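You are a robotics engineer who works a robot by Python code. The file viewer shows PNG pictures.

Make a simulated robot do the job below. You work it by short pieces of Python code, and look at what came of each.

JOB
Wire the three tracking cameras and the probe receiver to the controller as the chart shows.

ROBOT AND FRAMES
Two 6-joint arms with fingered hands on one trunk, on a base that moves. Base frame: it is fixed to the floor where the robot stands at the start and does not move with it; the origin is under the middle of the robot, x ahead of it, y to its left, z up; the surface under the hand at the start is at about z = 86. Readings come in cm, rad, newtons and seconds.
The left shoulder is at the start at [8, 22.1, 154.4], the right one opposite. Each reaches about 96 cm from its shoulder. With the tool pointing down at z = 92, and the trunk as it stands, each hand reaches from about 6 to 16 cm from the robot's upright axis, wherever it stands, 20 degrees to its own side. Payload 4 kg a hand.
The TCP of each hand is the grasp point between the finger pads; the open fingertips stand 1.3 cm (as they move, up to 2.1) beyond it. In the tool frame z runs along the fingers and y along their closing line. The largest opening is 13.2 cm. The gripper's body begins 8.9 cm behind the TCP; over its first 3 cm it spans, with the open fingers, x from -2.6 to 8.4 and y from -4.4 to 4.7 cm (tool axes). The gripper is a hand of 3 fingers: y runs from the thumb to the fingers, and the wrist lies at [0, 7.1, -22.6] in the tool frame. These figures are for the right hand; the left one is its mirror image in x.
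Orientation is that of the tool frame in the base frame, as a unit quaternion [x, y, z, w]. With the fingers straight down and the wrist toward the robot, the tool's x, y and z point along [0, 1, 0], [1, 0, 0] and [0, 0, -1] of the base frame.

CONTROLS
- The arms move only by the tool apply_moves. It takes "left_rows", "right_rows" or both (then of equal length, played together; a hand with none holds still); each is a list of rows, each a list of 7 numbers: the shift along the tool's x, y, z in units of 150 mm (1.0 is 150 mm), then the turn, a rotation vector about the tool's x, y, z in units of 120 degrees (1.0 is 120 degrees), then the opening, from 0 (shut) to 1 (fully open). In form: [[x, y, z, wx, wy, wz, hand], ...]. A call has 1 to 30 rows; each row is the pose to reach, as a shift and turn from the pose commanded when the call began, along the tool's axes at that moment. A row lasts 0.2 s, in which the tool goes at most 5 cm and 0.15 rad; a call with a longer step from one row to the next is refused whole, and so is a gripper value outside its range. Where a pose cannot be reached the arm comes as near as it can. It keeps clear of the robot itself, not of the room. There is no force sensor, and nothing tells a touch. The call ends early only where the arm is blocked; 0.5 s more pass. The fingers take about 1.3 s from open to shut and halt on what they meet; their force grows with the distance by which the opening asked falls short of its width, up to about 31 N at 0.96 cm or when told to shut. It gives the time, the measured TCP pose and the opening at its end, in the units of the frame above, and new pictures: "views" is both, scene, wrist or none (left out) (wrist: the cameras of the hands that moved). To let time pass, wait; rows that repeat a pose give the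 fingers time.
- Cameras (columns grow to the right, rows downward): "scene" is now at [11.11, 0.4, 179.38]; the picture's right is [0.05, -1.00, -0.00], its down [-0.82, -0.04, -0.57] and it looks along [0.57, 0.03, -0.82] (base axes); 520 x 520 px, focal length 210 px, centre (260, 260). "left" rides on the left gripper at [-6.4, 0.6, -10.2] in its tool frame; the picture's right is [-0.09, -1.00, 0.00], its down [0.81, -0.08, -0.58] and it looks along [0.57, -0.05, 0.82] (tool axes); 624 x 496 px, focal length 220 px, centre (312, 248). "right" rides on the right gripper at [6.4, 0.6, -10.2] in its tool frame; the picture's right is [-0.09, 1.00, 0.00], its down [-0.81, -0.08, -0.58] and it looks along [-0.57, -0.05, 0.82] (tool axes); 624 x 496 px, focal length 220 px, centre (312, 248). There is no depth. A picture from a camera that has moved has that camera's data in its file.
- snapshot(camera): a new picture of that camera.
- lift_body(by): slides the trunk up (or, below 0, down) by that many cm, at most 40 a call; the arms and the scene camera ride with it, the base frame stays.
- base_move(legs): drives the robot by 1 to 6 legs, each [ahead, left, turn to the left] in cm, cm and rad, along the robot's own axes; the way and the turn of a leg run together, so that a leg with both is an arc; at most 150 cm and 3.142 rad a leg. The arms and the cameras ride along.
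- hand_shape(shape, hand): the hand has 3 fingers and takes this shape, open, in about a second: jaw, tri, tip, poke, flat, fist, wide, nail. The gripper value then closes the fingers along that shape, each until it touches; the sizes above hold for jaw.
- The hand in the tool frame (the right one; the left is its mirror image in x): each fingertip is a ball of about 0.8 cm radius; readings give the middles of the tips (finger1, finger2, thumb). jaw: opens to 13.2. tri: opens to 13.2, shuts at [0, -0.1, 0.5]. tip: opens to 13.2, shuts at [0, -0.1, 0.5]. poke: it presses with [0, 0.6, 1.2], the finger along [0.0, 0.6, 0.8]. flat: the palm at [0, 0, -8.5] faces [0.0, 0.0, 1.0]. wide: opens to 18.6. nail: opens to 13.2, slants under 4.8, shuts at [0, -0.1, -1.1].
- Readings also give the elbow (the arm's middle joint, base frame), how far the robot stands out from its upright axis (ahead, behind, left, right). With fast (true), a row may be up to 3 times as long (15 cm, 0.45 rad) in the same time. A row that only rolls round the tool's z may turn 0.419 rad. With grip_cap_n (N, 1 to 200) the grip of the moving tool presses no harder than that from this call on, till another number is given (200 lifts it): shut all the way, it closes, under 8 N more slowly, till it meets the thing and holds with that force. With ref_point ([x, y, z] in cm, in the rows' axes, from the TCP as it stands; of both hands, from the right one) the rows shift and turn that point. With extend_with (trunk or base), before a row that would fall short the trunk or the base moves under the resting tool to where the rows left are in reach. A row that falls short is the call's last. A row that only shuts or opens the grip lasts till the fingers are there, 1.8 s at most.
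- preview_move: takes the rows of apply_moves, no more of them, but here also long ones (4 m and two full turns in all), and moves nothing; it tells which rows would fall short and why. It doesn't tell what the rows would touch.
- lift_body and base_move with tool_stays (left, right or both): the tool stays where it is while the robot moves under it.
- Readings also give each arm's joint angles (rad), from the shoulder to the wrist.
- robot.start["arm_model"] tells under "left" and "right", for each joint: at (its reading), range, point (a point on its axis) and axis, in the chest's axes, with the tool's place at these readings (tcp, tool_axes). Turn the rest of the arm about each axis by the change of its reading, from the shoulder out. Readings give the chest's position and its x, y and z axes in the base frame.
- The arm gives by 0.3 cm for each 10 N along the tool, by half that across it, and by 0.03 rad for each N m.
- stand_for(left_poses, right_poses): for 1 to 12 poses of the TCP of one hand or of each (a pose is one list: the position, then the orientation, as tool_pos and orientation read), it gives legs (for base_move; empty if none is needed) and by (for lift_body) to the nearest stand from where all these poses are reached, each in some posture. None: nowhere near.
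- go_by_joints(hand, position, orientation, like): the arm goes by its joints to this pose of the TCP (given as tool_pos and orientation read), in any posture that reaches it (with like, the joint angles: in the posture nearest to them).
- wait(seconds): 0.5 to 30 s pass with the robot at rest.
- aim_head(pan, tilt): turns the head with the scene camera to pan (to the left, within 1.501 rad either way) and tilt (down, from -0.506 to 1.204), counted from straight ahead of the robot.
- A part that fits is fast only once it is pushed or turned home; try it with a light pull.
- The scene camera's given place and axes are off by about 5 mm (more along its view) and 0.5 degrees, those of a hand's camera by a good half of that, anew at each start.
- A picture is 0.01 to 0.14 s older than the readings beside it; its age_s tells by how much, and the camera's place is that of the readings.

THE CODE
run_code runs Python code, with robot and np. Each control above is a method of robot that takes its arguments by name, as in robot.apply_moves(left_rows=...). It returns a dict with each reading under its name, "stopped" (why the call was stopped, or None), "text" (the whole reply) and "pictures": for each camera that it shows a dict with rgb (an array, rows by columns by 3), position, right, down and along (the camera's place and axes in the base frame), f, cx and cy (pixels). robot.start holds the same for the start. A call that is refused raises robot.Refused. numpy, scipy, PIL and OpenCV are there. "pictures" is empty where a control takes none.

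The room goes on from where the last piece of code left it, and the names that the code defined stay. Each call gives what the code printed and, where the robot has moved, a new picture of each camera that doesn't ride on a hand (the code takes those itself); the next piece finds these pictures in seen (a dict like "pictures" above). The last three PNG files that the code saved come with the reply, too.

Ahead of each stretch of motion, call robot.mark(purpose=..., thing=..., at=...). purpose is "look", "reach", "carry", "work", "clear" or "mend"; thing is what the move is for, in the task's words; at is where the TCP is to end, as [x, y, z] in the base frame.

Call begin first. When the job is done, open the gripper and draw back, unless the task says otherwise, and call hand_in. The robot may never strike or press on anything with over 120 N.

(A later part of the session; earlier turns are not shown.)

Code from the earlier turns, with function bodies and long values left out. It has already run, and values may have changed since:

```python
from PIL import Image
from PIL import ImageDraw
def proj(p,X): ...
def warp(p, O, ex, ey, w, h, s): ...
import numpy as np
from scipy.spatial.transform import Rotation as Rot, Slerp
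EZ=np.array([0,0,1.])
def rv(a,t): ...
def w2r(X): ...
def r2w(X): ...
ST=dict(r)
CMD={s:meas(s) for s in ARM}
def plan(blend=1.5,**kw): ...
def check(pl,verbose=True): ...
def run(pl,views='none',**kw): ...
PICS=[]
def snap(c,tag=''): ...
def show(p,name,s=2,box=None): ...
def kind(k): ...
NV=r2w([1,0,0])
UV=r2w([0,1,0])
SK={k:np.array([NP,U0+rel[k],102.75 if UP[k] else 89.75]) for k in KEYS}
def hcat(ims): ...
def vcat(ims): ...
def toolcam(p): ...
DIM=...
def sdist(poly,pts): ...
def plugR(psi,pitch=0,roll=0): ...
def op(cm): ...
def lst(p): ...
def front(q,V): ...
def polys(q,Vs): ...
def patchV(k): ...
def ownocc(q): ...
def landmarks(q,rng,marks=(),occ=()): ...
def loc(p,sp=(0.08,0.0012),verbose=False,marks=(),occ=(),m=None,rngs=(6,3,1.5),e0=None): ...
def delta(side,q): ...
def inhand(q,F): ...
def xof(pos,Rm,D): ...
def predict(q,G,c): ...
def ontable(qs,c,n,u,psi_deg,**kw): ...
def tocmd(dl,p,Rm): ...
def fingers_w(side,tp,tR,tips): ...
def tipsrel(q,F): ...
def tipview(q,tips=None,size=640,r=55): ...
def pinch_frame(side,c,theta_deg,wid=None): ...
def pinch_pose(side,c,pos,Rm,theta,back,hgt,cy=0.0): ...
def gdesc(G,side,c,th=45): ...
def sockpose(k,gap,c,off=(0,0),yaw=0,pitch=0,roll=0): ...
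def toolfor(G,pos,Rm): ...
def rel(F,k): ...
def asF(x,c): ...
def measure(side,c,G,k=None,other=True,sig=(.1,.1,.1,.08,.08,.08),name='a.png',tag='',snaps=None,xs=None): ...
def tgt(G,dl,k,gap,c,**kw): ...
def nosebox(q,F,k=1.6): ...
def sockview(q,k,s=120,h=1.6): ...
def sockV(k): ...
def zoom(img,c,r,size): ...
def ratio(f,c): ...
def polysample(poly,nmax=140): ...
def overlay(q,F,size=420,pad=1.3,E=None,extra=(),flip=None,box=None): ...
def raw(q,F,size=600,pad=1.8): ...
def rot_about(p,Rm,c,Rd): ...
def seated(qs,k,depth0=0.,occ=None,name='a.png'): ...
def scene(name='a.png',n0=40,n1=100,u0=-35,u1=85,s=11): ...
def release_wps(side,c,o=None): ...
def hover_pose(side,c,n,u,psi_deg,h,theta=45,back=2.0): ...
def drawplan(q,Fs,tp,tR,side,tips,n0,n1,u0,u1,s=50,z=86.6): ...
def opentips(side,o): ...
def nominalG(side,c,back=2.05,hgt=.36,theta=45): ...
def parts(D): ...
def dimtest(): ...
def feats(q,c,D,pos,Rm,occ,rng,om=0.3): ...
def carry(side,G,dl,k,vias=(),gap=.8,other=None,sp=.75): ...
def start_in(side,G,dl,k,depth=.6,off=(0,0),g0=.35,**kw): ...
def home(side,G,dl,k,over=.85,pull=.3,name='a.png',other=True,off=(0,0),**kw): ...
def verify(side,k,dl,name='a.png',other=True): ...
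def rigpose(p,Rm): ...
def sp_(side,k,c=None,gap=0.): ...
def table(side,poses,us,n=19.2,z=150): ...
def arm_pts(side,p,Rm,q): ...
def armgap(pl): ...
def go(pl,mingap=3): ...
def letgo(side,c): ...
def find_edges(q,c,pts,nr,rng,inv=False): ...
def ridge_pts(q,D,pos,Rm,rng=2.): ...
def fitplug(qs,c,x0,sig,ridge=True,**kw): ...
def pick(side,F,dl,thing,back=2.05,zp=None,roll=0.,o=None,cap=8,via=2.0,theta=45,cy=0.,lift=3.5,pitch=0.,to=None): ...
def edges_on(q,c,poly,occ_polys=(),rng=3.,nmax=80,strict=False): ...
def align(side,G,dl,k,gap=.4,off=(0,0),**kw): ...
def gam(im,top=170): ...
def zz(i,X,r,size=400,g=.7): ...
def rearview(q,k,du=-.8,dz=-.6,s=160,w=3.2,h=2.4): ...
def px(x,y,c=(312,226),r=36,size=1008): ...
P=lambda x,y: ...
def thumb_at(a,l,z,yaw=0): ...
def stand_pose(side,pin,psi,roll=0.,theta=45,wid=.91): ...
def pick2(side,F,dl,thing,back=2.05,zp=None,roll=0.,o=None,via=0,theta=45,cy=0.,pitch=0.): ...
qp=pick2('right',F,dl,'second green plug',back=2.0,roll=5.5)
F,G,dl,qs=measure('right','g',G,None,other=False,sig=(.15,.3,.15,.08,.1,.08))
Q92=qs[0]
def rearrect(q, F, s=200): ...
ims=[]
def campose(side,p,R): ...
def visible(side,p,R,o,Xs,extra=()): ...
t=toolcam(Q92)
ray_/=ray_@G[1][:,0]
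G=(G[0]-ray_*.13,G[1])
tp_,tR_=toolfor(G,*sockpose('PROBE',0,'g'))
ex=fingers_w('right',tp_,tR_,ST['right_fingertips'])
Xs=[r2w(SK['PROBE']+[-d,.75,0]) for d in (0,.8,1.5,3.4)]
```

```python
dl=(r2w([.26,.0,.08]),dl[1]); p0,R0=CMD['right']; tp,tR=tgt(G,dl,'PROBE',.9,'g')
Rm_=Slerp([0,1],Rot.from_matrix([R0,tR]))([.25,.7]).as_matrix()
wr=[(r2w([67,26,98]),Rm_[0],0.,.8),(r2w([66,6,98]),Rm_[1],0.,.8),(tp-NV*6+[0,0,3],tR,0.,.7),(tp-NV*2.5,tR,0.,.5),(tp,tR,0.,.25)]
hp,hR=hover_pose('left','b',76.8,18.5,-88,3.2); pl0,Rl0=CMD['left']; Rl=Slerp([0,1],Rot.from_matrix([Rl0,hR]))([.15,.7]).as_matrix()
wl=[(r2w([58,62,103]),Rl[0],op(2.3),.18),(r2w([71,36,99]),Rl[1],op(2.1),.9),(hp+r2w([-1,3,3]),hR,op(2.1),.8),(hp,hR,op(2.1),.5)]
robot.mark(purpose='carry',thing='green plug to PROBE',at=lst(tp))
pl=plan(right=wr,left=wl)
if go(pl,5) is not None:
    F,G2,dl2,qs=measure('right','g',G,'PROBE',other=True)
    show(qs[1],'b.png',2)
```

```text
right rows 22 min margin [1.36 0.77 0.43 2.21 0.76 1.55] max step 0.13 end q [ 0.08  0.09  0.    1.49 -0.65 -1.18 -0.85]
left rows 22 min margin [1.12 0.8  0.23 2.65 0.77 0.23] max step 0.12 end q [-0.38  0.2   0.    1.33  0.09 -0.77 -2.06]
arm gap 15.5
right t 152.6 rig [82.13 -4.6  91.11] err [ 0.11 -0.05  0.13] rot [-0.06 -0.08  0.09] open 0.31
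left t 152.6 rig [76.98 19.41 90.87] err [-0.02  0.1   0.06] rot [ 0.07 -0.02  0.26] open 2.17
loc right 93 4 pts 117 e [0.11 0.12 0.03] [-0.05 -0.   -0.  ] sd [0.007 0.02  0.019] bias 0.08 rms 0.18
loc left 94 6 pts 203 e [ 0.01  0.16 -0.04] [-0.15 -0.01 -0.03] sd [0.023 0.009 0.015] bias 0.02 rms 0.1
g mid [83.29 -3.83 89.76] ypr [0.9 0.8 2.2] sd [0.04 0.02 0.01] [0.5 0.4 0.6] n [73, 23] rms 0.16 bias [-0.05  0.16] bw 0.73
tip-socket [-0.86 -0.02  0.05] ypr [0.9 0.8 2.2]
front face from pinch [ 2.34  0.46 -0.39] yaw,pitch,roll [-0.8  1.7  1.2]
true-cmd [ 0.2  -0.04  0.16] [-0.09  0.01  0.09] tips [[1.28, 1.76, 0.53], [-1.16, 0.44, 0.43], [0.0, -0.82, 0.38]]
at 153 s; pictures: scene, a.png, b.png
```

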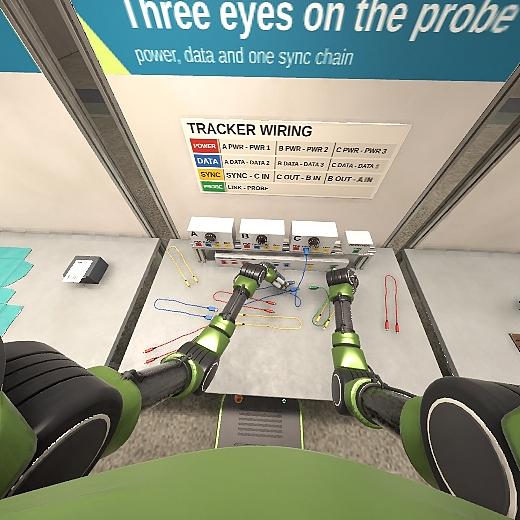

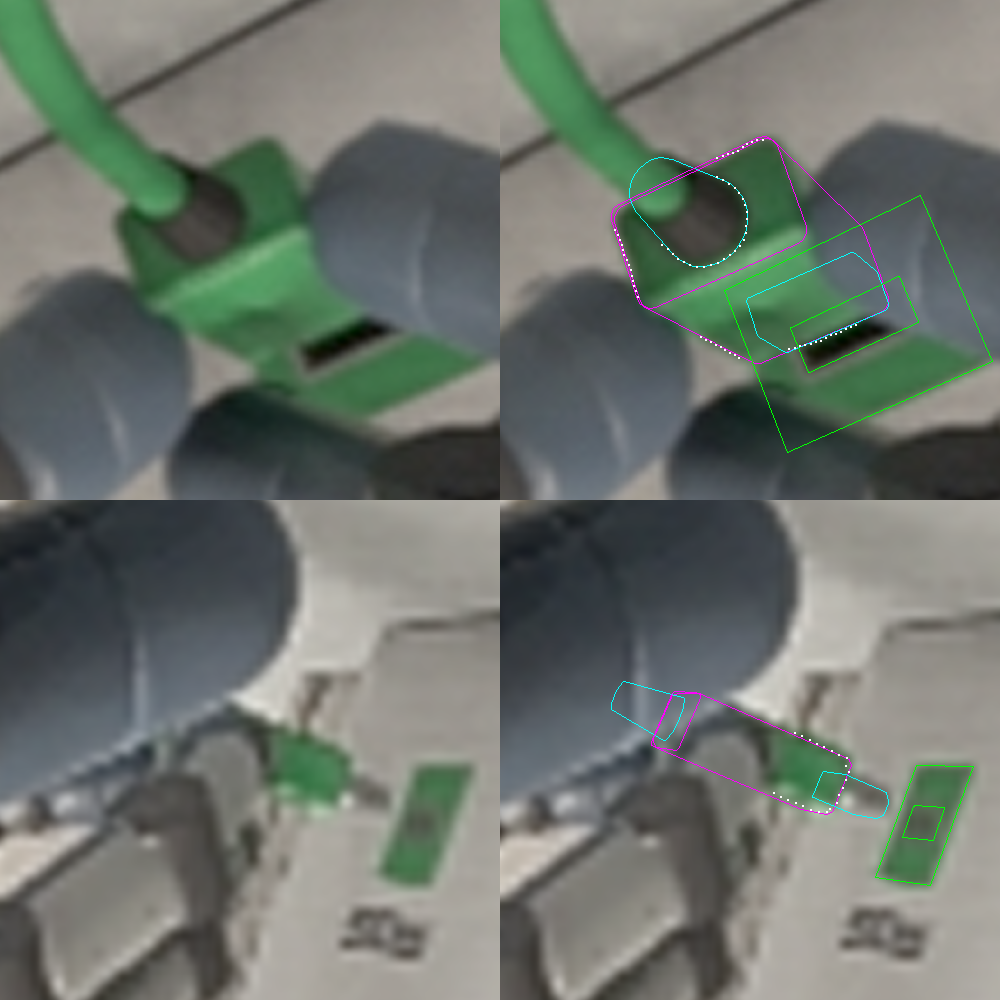

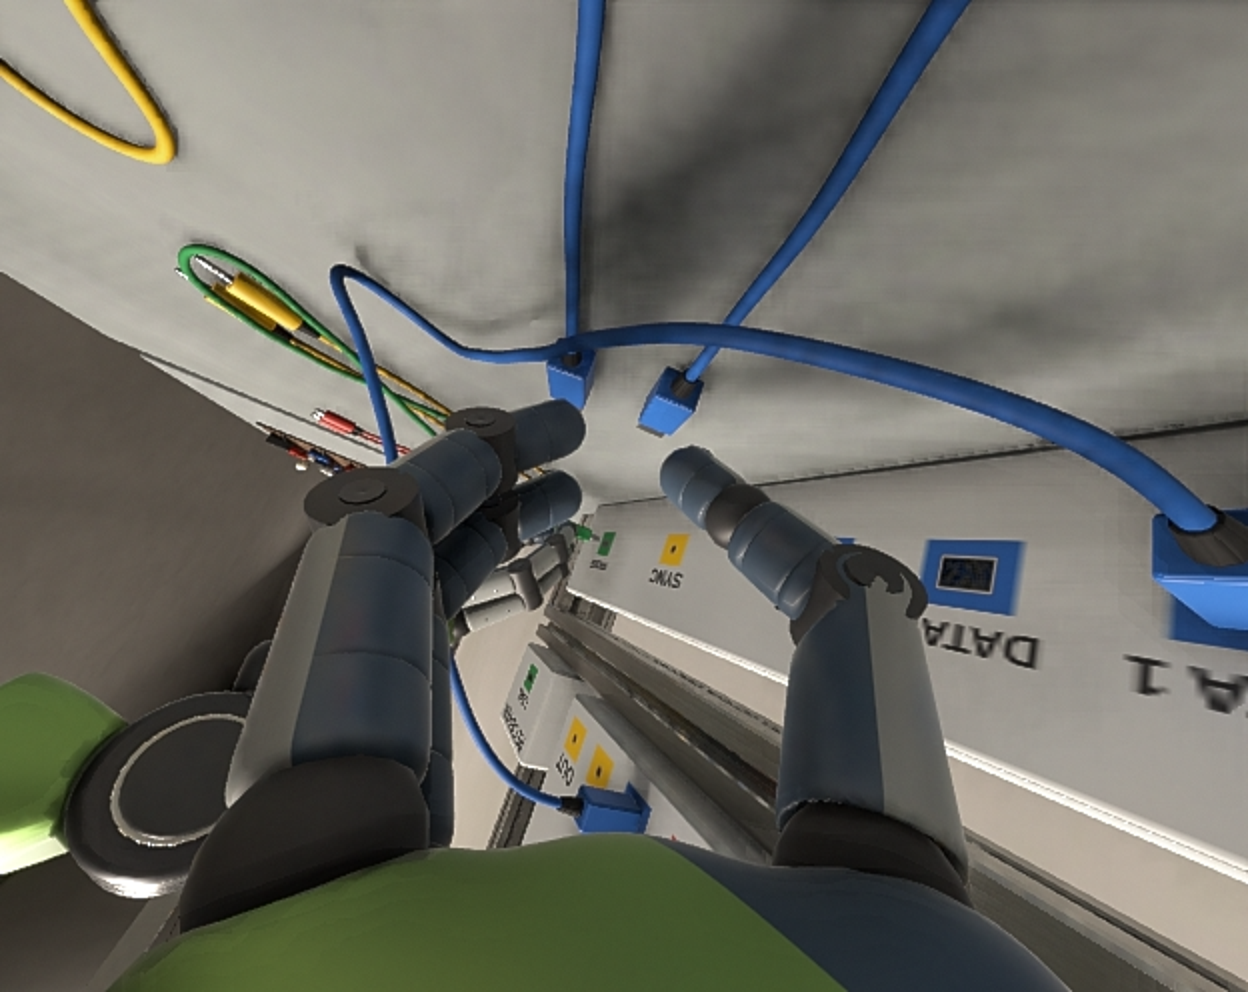

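```python
G=G2; dl=dl2
start_in('right',G,dl,'PROBE',depth=.55)
F,G2,dl2,qs=measure('right','g',G,'PROBE',other=True,sig=(.2,.1,.1,.08,.08,.08))
print('lag',w2r(dl2[0]-dl[0]).round(2))
```

```text
right t 154.4 rig [83.53 -4.35 91.  ] err [ 0.09  0.07 -0.01] rot [ 0.25 -0.06  0.03] open 0.4
loc right 95 3 pts 110 e [0.11 0.18 0.  ] [-0.15 -0.05 -0.06] sd [0.007 0.025 0.018] bias 0.12 rms 0.18
loc left 96 7 pts 209 e [ 0.11  0.13 -0.18] [-0.1   0.    0.01] sd [0.023 0.008 0.015] bias 0.02 rms 0.11
g mid [84.38 -3.8  89.59] ypr [-0.2  4.8  2.5] sd [0.07 0.04 0.03] [1.4 0.5 0.8] n [67, 10] rms 0.16 bias [-0.09  0.11] bw 0.75
tip-socket [ 0.22 -0.03  0.02] ypr [-0.2  4.8  2.5]
front face from pinch [ 2.17  0.4  -0.22] yaw,pitch,roll [-1.1  6.6  3.5]
true-cmd [ 0.04 -0.01 -0.07] [0.19 0.08 0.15] tips [[1.21, 1.67, 0.43], [-1.16, 0.27, 0.32], [-0.02, -0.81, 0.39]]
lag [-0.16  0.03 -0.22]
at 154 s; pictures: scene, a.png
```

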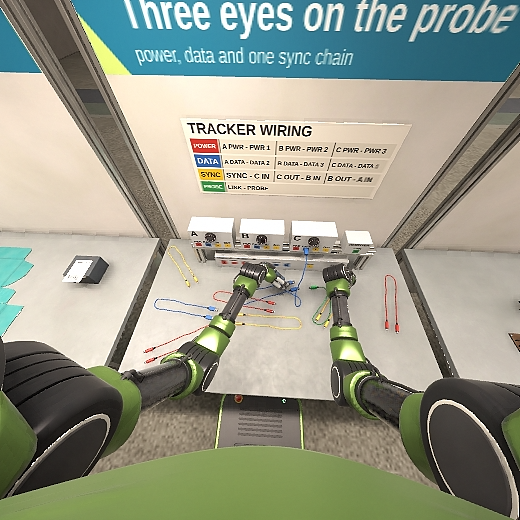

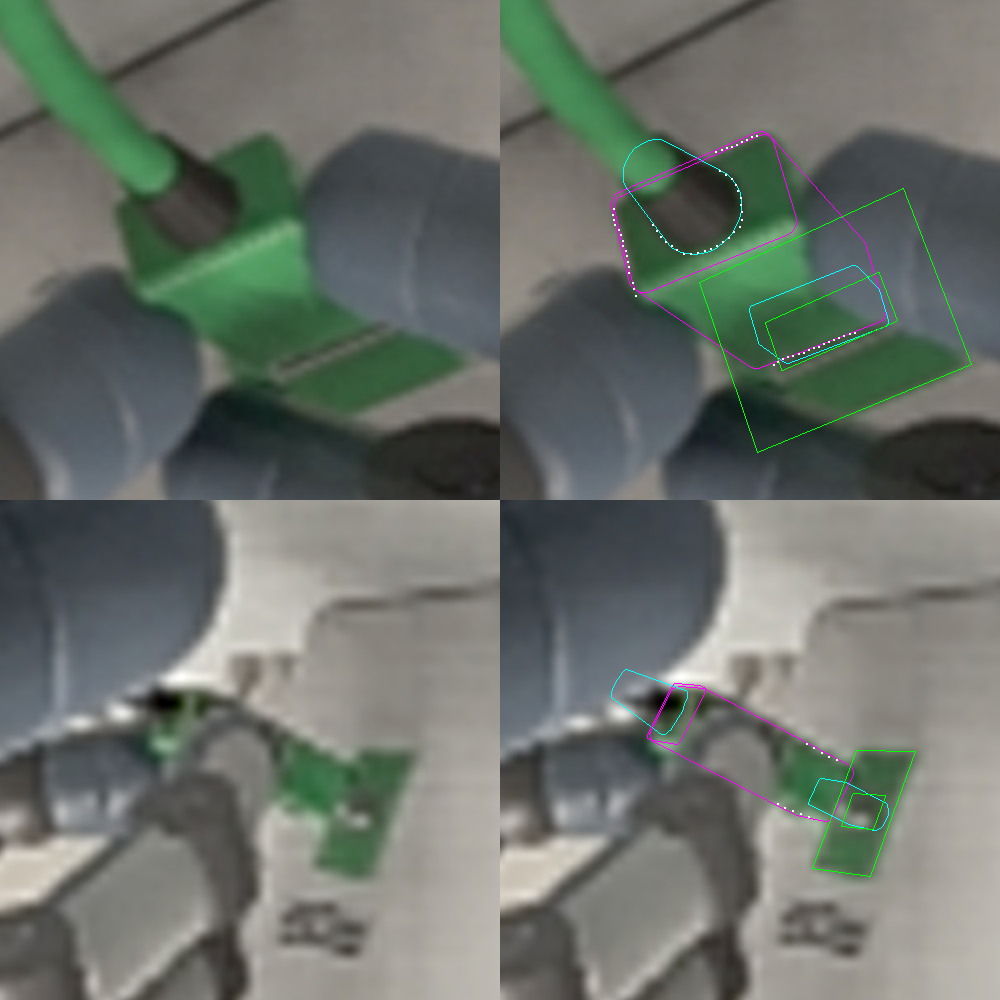

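```python
def sideview(q,k,uo=.75,s=140,n0=-4.5,n1=.8,h=1.6):
    sg=1 if w2r(q['position'])[1]>SK[k][1] else -1
    im=gam(Image.fromarray(warp(q,r2w(SK[k]+[n0,sg*uo,h]),NV,-EZ,n1-n0,2*h,s)),210); d=ImageDraw.Draw(im)
    for t in np.arange(n0,n1,.1):
        L=10 if abs(t*2-round(t*2))<1e-3 else 4; x=(t-n0)*s; d.line([x,0,x,L],fill=(255,0,255))
        if L==10: d.text((x+2,10),'%.1f'%t,fill=(255,255,0))
    d.line([-n0*s,0,-n0*s,2*h*s],fill=(255,0,255)); d.line([0,h*s,30,h*s],fill=(255,0,255)); d.line([-n0*s,h*s,(n1-n0)*s,h*s],fill=(255,0,255))
    return im
Q94=loc(PICS[94],sp=(.15,.002),occ=ownocc(loc(PICS[93],sp=(.15,.002))))
hcat([sideview(Q94,'PROBE'),sideview(qs[1],'PROBE')]).save('a.png')
hcat([gam(sockview(loc(PICS[93],sp=(.15,.002)),'PROBE',s=150,h=2)),gam(sockview(qs[0],'PROBE',s=150,h=2))]).save('b.png')
print((w2r(qs[0]['position'])-SK['PROBE']).round(2),(w2r(qs[1]['position'])-SK['PROBE']).round(2))
```

```text
[-14.2    2.91   4.36] [-13.6   34.45   4.04]
at 154 s; pictures: a.png, b.png
```

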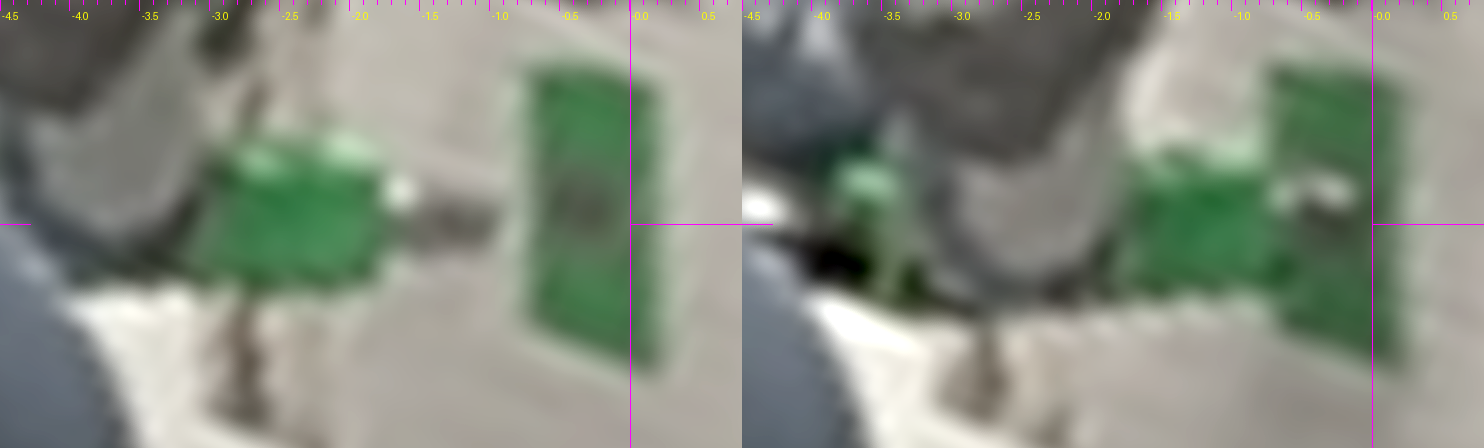

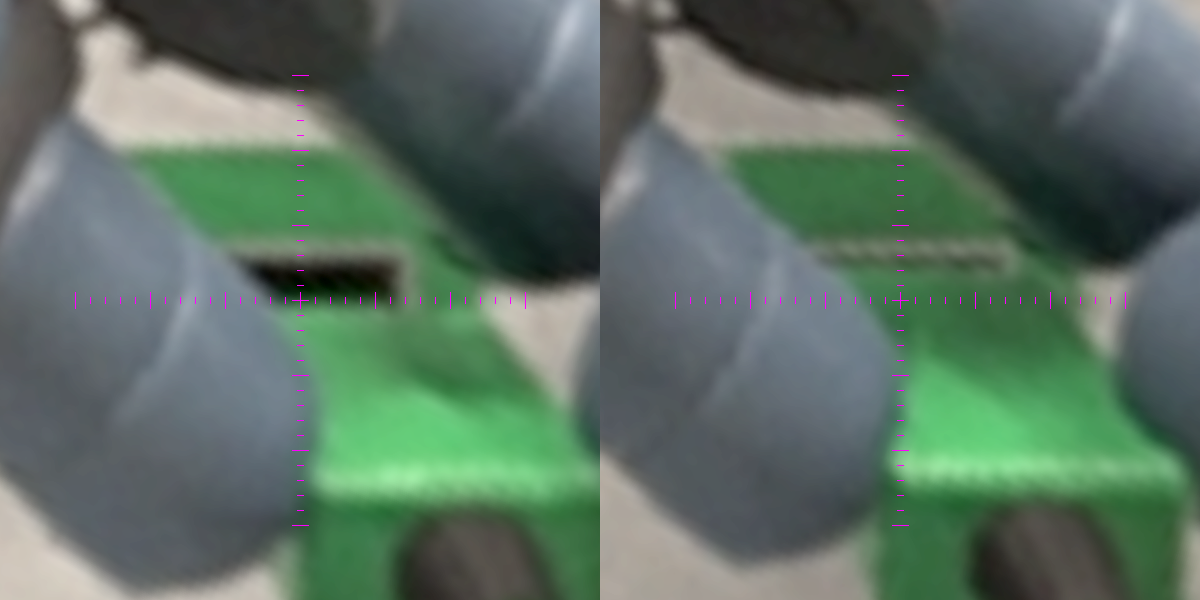

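```python
p0,R0=CMD['right']; c0=r2w(SK['PROBE']+[-2.8,0,0])
p1,R1=rot_about(p0,R0,c0,rv(NV,np.radians(-2)))
robot.mark(purpose='work',thing='green plug into PROBE',at=lst(p1+r2w([.7,0,.2])))
run({'right':[(p1+r2w(d),R1,0.) for d in ([0,0,.2],[.25,0,.22],[.5,0,.22],[.75,0,.22],[.75,0,.22])]},grip_cap_n=12)
F,G3,dl2,qs=measure('right','g',G2,'PROBE',other=True,sig=(.3,.1,.1,.08,.08,.08))
print('lag',w2r(dl2[0]-dl[0]).round(2))
hcat([sideview(qs[1],'PROBE'),gam(sockview(qs[0],'PROBE',s=112,h=2))]).save('b.png')
```

```text
right t 155.7 rig [83.82 -4.39 91.33] err [-0.37 -0.01  0.08] rot [ 0.39  0.33 -0.18] open 0.45
loc right 97 3 pts 108 e [0.18 0.1  0.09] [-0.13  0.07 -0.08] sd [0.007 0.027 0.024] bias 0.08 rms 0.17
loc left 98 7 pts 211 e [ 0.12  0.13 -0.18] [-0.11  0.   -0.01] sd [0.022 0.008 0.015] bias 0.03 rms 0.13
g mid [84.59 -3.84 89.81] ypr [-0.9 -0.6  1.5] sd [0.06 0.05 0.03] [1.6 0.9 0.9] n [48, 13] rms 0.18 bias [-0.01  0.09] bw 0.74
tip-socket [ 0.44 -0.1   0.03] ypr [-0.9 -0.6  1.5]
front face from pinch [ 2.01  0.4  -0.41] yaw,pitch,roll [-1.3  1.4  4.5]
true-cmd [-0.33 -0.04  0.  ] [ 0.21  0.41 -0.32] tips [[1.21, 1.67, 0.43], [-1.13, 0.14, 0.24], [-0.02, -0.81, 0.39]]
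lag [-0.52 -0.01 -0.15]
at 156 s; pictures: scene, a.png, b.png
```

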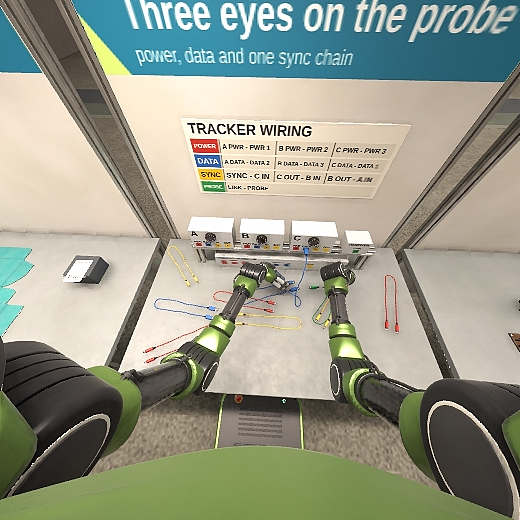

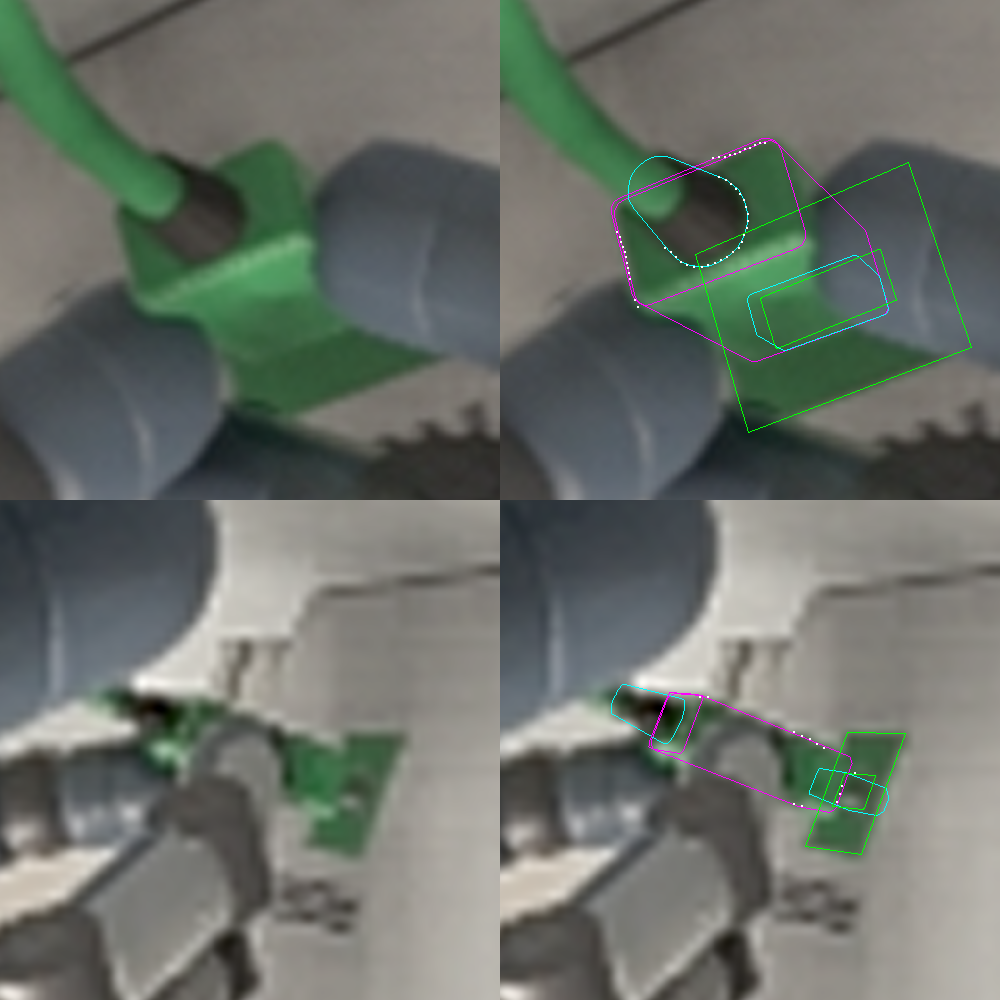

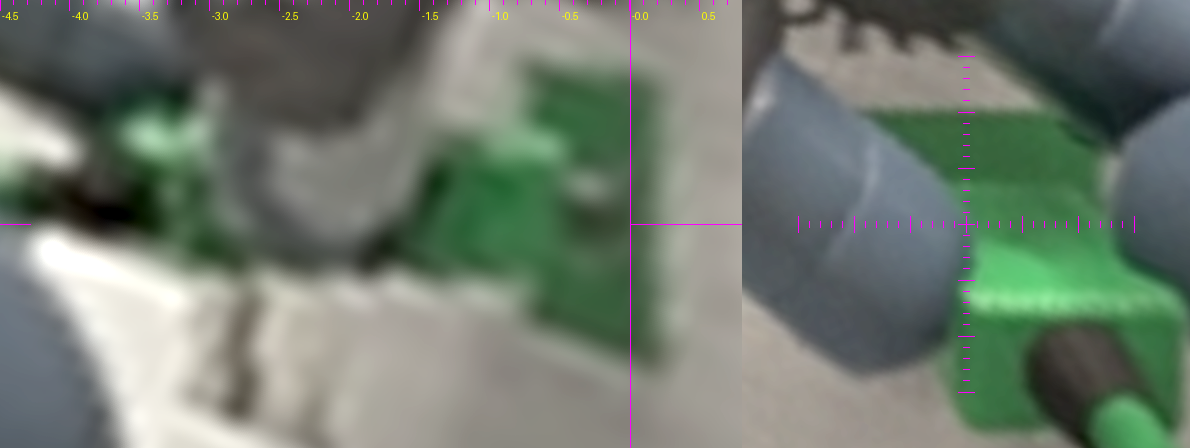

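```python
ql=qs[1]
for k,qq in (('C DATA',[ql]),('DATA 1',[loc(PICS[87],sp=(.15,.002)),qp,ql])):
    for d0 in (0,.45):
        Fs=seated(qq,k,depth0=d0,name=None)
ims=[sideview(ql,'C DATA',uo=.72),sideview(loc(PICS[66],sp=(.15,.002)),'DATA 1',uo=.72)]
ims2=[sideview(loc(PICS[48],sp=(.15,.002)),'DATA 1',uo=.72),sideview(loc(PICS[83],sp=(.15,.002)),'DATA 1',uo=.72)]
vcat([hcat(ims),hcat(ims2)]).save('a.png')
c_=proj(ql,r2w(SK['C DATA']+[-1,0,0])[None])[0]; zoom(ql['rgb'],c_,36,900).save('b.png')
```

```text
b mid [ 85.    11.31 102.72] ypr [-1.4 -1.3  0.3] sd [0.02 0.03 0.01] [1.1 0.7 1.1] n [72] rms 0.53 bias [-0.06  0.  ] bw 0.73
C DATA body front to panel: gap 0.06 +- 0.02
b mid [ 85.01  11.3  102.7 ] ypr [-1.9 -3.4 -1.3] sd [0.02 0.03 0.01] [1.1 0.7 1. ] n [74] rms 0.49 bias [-0.09  0.  ] bw 0.73
C DATA body front to panel: gap 0.05 +- 0.02
b mid [84.91 28.27 89.76] ypr [ 2.1 -0.3 -2.6] sd [0.02 0.02 0.02] [0.8 0.8 0.3] n [55, 27, 15] rms 0.36 bias [0.   0.03] bw 0.77
DATA 1 body front to panel: gap 0.14 +- 0.02
b mid [84.91 28.28 89.76] ypr [ 2.2 -0.3 -2.5] sd [0.02 0.02 0.02] [0.8 0.8 0.3] n [54, 27, 15] rms 0.37 bias [0.   0.03] bw 0.76
DATA 1 body front to panel: gap 0.15 +- 0.02
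at 156 s; pictures: a.png, b.png
```

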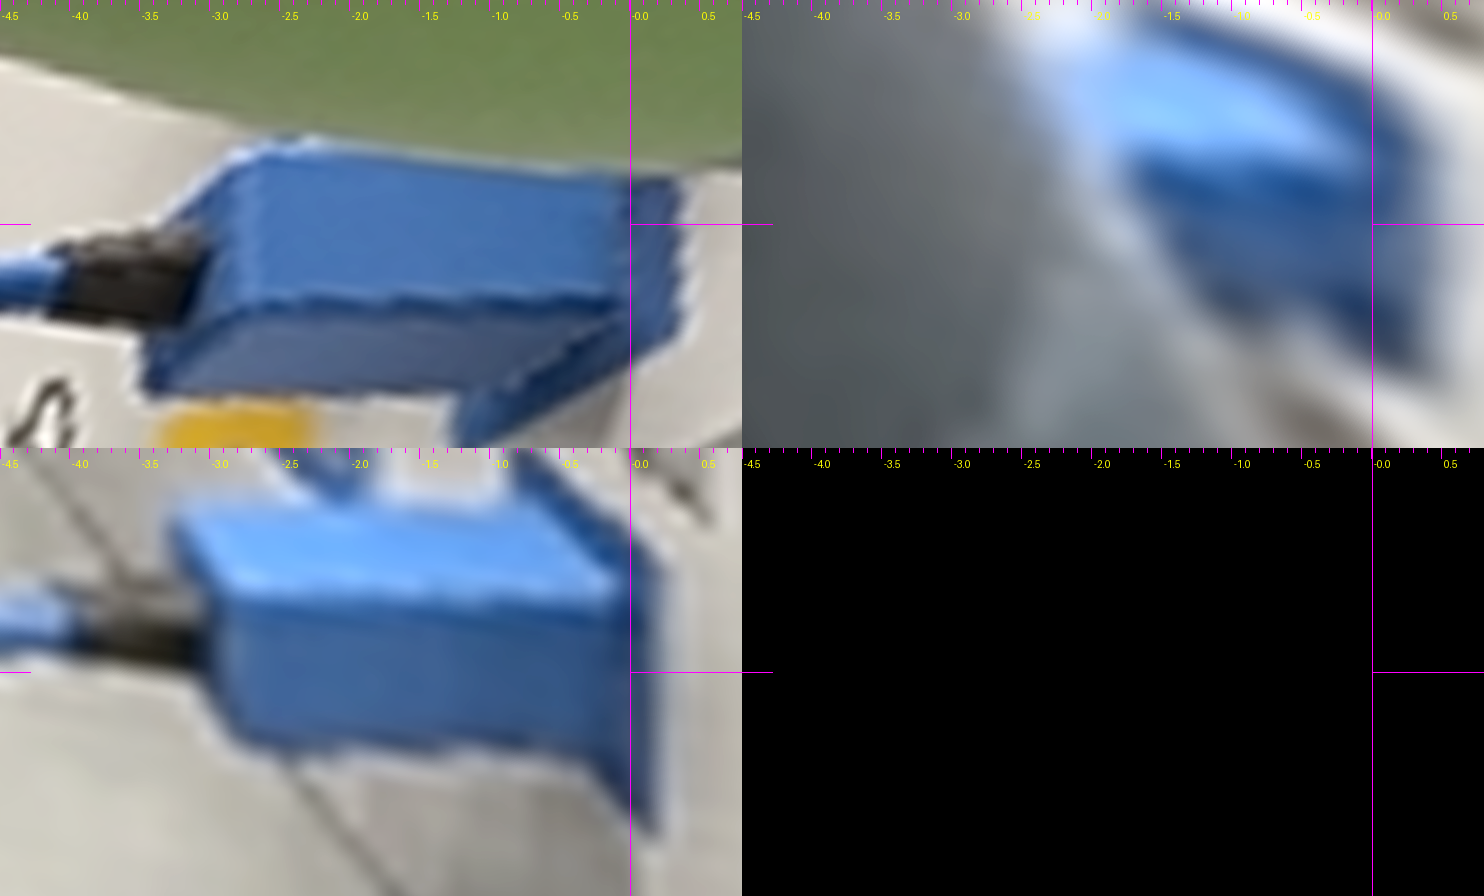

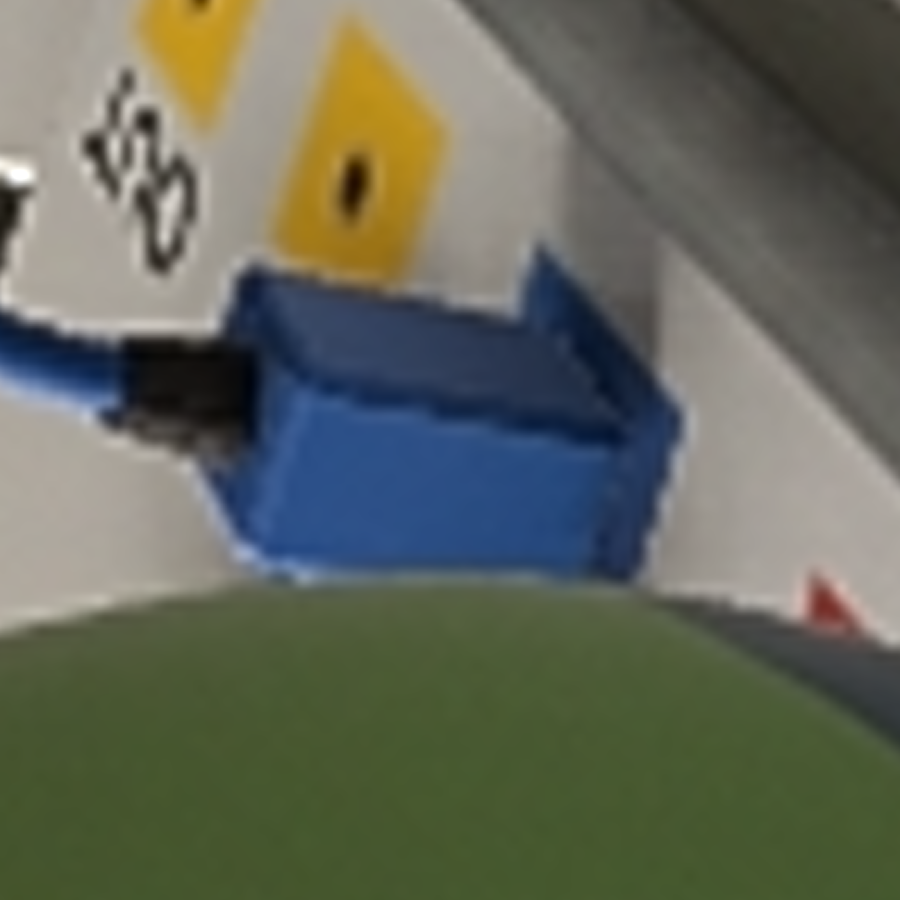

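```python
p1,R1=CMD['right']
robot.mark(purpose='work',thing='green plug into PROBE',at=lst(p1+r2w([.6,0,0])))
run({'right':[(p1+r2w(d),R1,0.) for d in ([0,.03,0],[.3,.05,0],[.6,.05,0],[.6,.05,0])]},grip_cap_n=22)
F,G4,dl2,qs=measure('right','g',G3,'PROBE',other=True,sig=(.3,.1,.1,.08,.08,.08))
print('lag',w2r(dl2[0]-dl[0]).round(2),tipsrel(qs[0],F).round(2).tolist())
hcat([sideview(qs[1],'PROBE'),gam(sockview(qs[0],'PROBE',s=112,h=2))]).save('b.png')
```

```text
right t 156.6 rig [84.38 -4.36 91.36] err [-0.41 -0.03  0.11] rot [ 0.39  0.33 -0.18] open 0.37
loc right 99 2 pts 89 e [ 0.04  0.05 -0.03] [-0.21  0.07  0.01] sd [0.006 0.02  0.031] bias 0.02 rms 0.08
loc left 100 7 pts 214 e [ 0.14 -0.02 -0.1 ] [-0.11 -0.05  0.01] sd [0.023 0.009 0.014] bias 0.03 rms 0.11
g mid [84.6  -3.88 89.58] ypr [ 2.4  5.7 -0.7] sd [0.03 0.02 0.02] [0.8 0.5 0.7] n [68, 27] rms 0.17 bias [0.12 0.08] bw 0.73
tip-socket [ 0.44 -0.01  0.06] ypr [ 2.4  5.7 -0.7]
front face from pinch [ 1.46  0.39 -0.62] yaw,pitch,roll [1.6 8.  2.3]
true-cmd [-0.36 -0.04  0.12] [ 0.09  0.46 -0.14] tips [[1.17, 1.36, 0.42], [-1.24, 0.04, 0.2], [-0.05, -0.47, 0.21]]
lag [-0.56  0.   -0.04] [[-1.35, 1.16, 0.87], [-0.27, -1.0, 2.2], [-1.17, -1.0, 1.23]]
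at 157 s; pictures: scene, a.png, b.png
```

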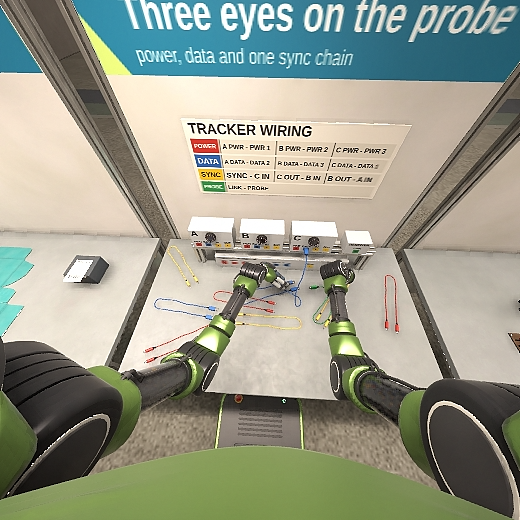

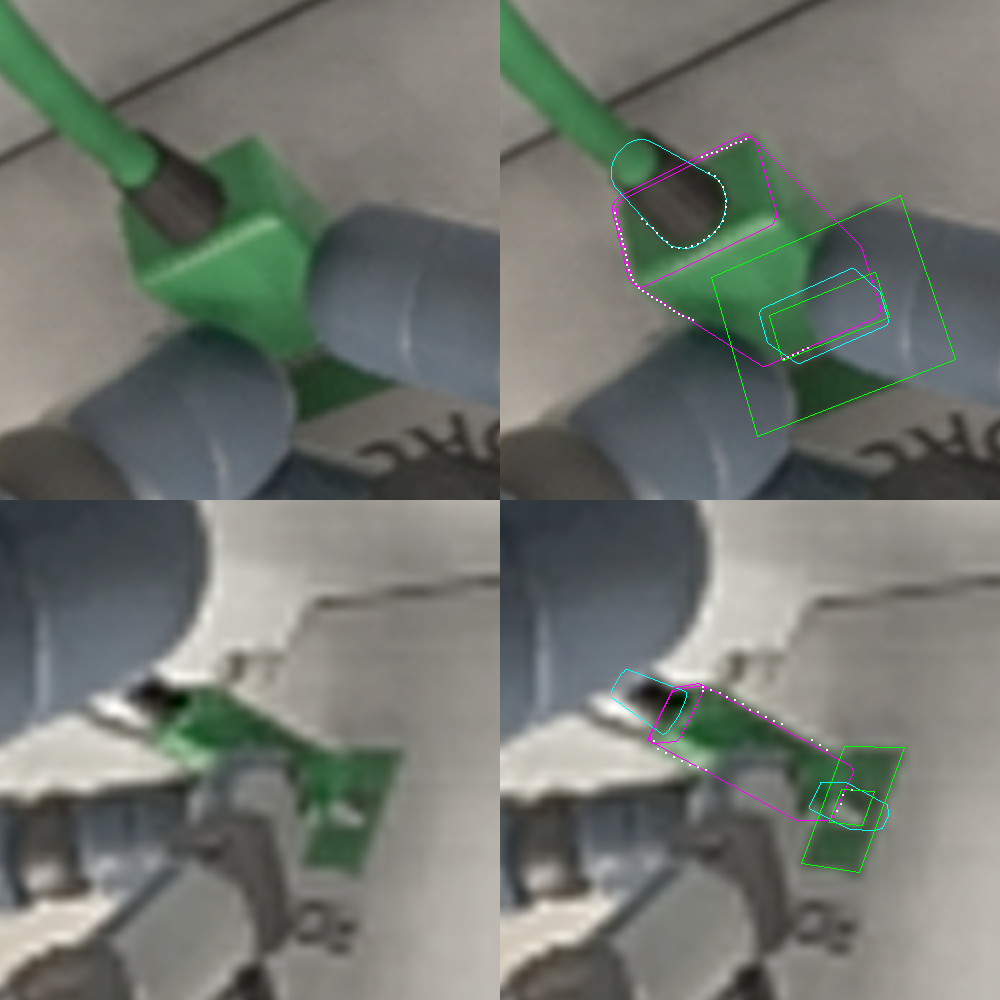

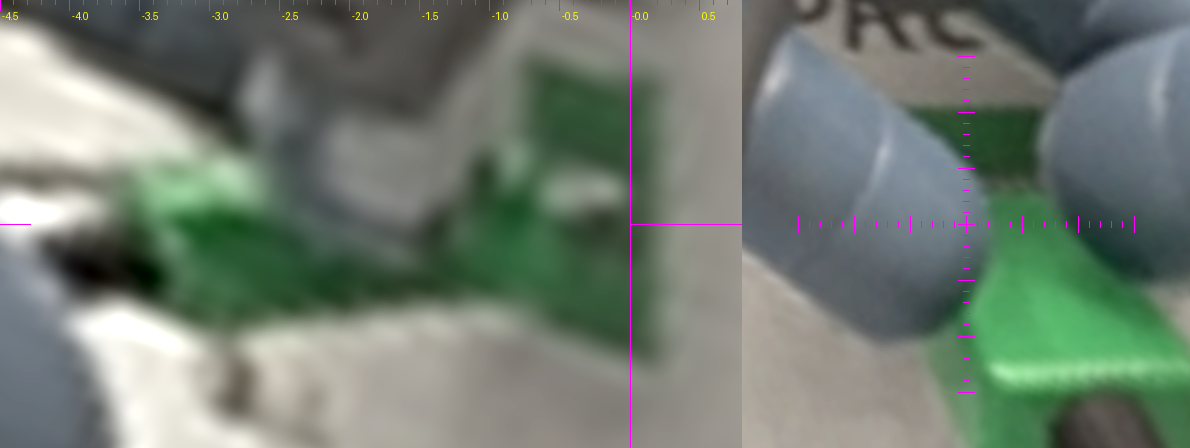

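```python
p1,R1=CMD['right']; dl=(r2w([.2,-.02,.05]),dl[1])
def push_pose(side,k,behind,dz=0.,du=0.,theta=50,wid=.68,roll=0.):
    M,dy=pinch_frame(side,'g',theta,wid=wid); sx=1 if side=='right' else -1
    tR=plugR(0,0,np.radians(roll))@M.T; return r2w(SK[k]+[-behind,du,dz])-tR@np.array([sx*.6,0,.77]),tR
pp,pR=tocmd(dl,*push_pose('right','PROBE',4.5,dz=-.1))
robot.mark(purpose='mend',thing='green plug in PROBE: press from behind',at=lst(pp))
run({'right':[(p1+r2w([-.5,0,0]),R1,0.),(p1+r2w([-.5,0,0]),R1,op(1.9))]})
pl=plan(blend=.8,right=[(p1+r2w([-3.0,0,.1]),R1,op(1.9),.4),(pp,pR,op(1.2),.4)])
if check(pl):
    run(pl)
    q=loc(snap('right'),sp=(.15,.002)); q2=loc(snap('left'),sp=(.15,.002),occ=ownocc(q)); qs=[q,q2]; oc=ownocc(q)
    F=fitplug(qs,'g',F['x'],[.3,.1,.2,.08,.08,.08],occ=[oc,oc+ownocc(q2)],sb=.2,rngs=(5,3,2,1.5)); print(rel(F,'PROBE'),tipsrel(q,F).round(2).tolist(),w2r(delta('right',q)[0]).round(2))
    vcat([hcat([raw(q_,F,500),overlay(q_,F,500,pad=1.8,E=E)]) for q_,E in zip(qs,F['E'])]).save('a.png'); sideview(q2,'PROBE',n0=-6).save('b.png')
```

```text
right t 158.3 rig [84.03 -4.52 91.35] err [-0.27 -0.19  0.1 ] rot [ 0.36  0.1  -0.46] open 1.98
right rows 8 min margin [1.81 1.21 1.07 2.12 0.78 2.2 ] max step 0.05 end q [ 0.06  0.06  0.    1.49 -0.62 -1.19 -0.6 ]
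right t 160.5 rig [81.56 -4.13 90.57] err [ 0.13 -0.06  0.09] rot [0.   0.17 0.13] open 1.14
g mid [84.57 -3.9  89.65] ypr [-0.   2.2  4.5] sd [0.07 0.03 0.01] [1.1 0.5 0.7] n [46, 35] rms 0.29 bias [ 0.28 -0.23] bw 0.68
('tip-socket', array([ 0.41, -0.13, -0.01]), 'ypr', array([-0. ,  2.2,  4.5])) [[-3.82, 1.55, 0.24], [-2.55, 0.29, 1.83], [-4.38, -1.53, 0.04]] [ 0.21 -0.12  0.05]
at 161 s; pictures: scene, a.png, b.png
```

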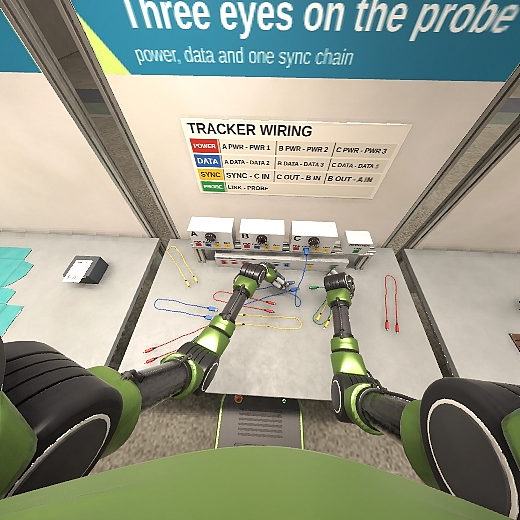

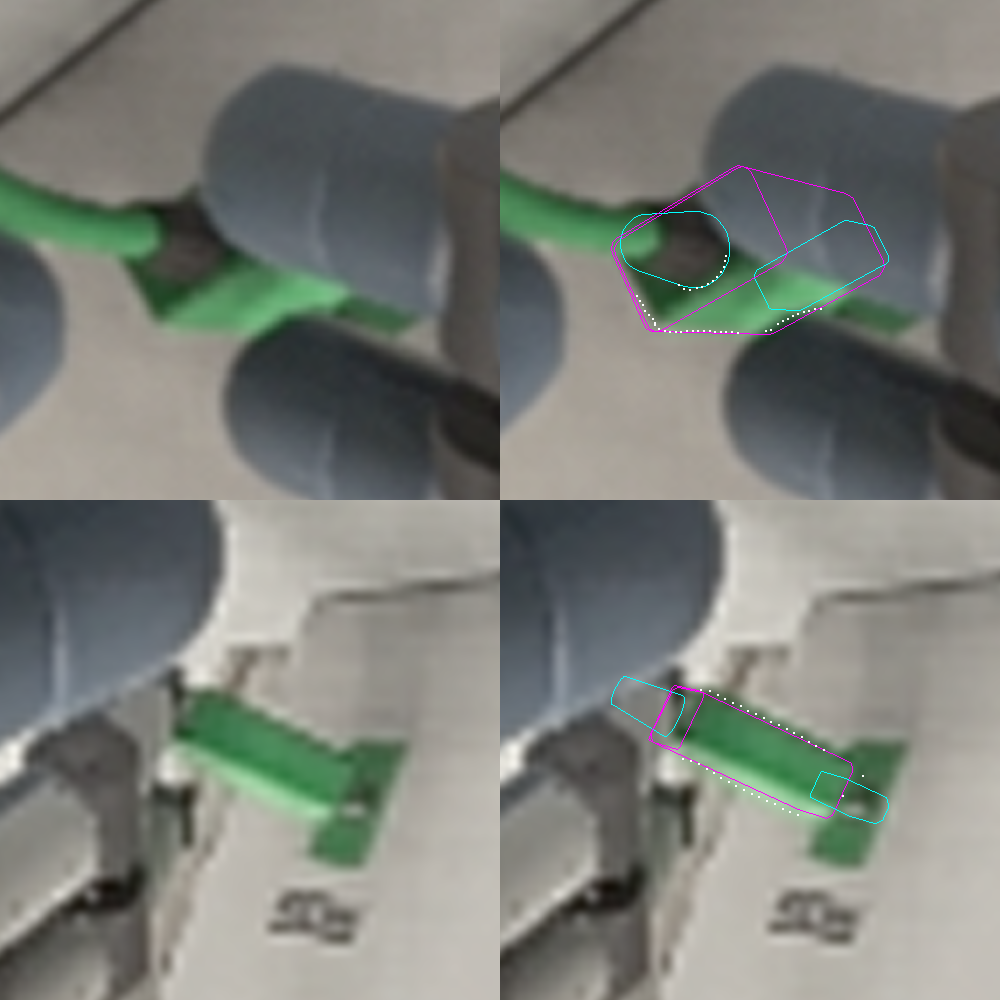

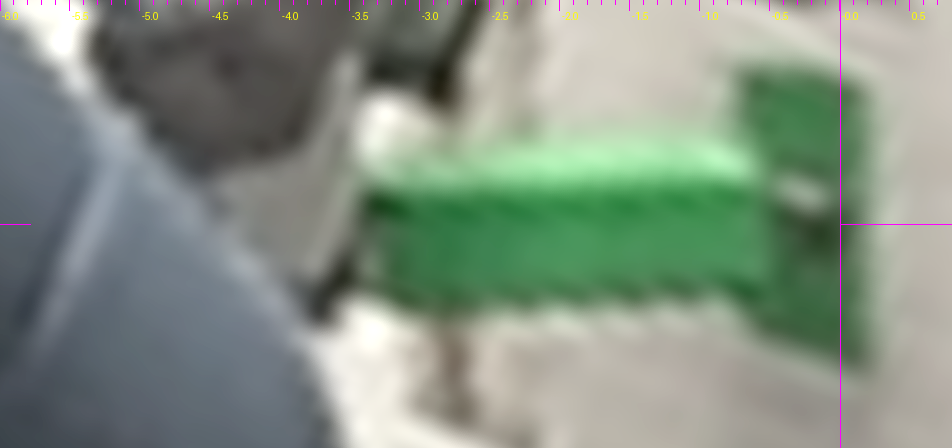

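```python
p1,R1=CMD['right']
robot.mark(purpose='work',thing='green plug into PROBE',at=lst(p1+r2w([1.0,0,0])))
run({'right':[(p1,R1,0.)]+[(p1+r2w([d,.05,.05]),R1,0.) for d in (.35,.7,1.05,1.4,1.4)]},grip_cap_n=22)
def look2(side,k,F0,sig=(.3,.1,.2,.08,.08,.08),n0=-6):
    o='left' if side=='right' else 'right'; q=loc(snap(side),sp=(.15,.002)); oc=ownocc(q); q2=loc(snap(o),sp=(.15,.002),occ=oc); qs=[q,q2]
    F=fitplug(qs,kind(k),F0['x'],sig,occ=[oc,oc+ownocc(q2)],sb=.2,rngs=(5,3,2,1.5)); print(rel(F,k),tipsrel(q,F).round(2).tolist(),'true-cmd',w2r(delta(side,q)[0]).round(2),q['st'][side+'_fingertips'])
    vcat([hcat([raw(q_,F,500),overlay(q_,F,500,pad=1.8,E=E)]) for q_,E in zip(qs,F['E'])]).save('a.png'); sideview(q2,k,uo=DIM[kind(k)]['w']/2 if DIM[kind(k)]['box'] else 0,n0=n0).save('b.png'); return F,qs
F,qs=look2('right','PROBE',F)
```

```text
right t 162.5 rig [82.27 -3.88 90.47] err [-0.56  0.13 -0.06] rot [ 0.05  0.68 -0.03] open 0.0
g mid [84.96 -3.74 89.48] ypr [-1.8 11.7  2.7] sd [0.06 0.05 0.02] [2.5 1.4 2.4] n [12, 33] rms 0.35 bias [ 0.06 -0.03] bw 0.73
('tip-socket', array([ 0.76, -0.03,  0.18]), 'ypr', array([-1.8, 11.7,  2.7])) [[-3.84, 0.69, 0.25], [-2.47, -0.9, 1.54], [-3.45, -0.71, 0.46]] true-cmd [-0.49  0.03 -0.14] [[1.21, 0.42, 0.63], [-1.23, 0.08, 0.55], [0.09, -0.52, 0.57]]
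at 163 s; pictures: scene, a.png, b.png
```

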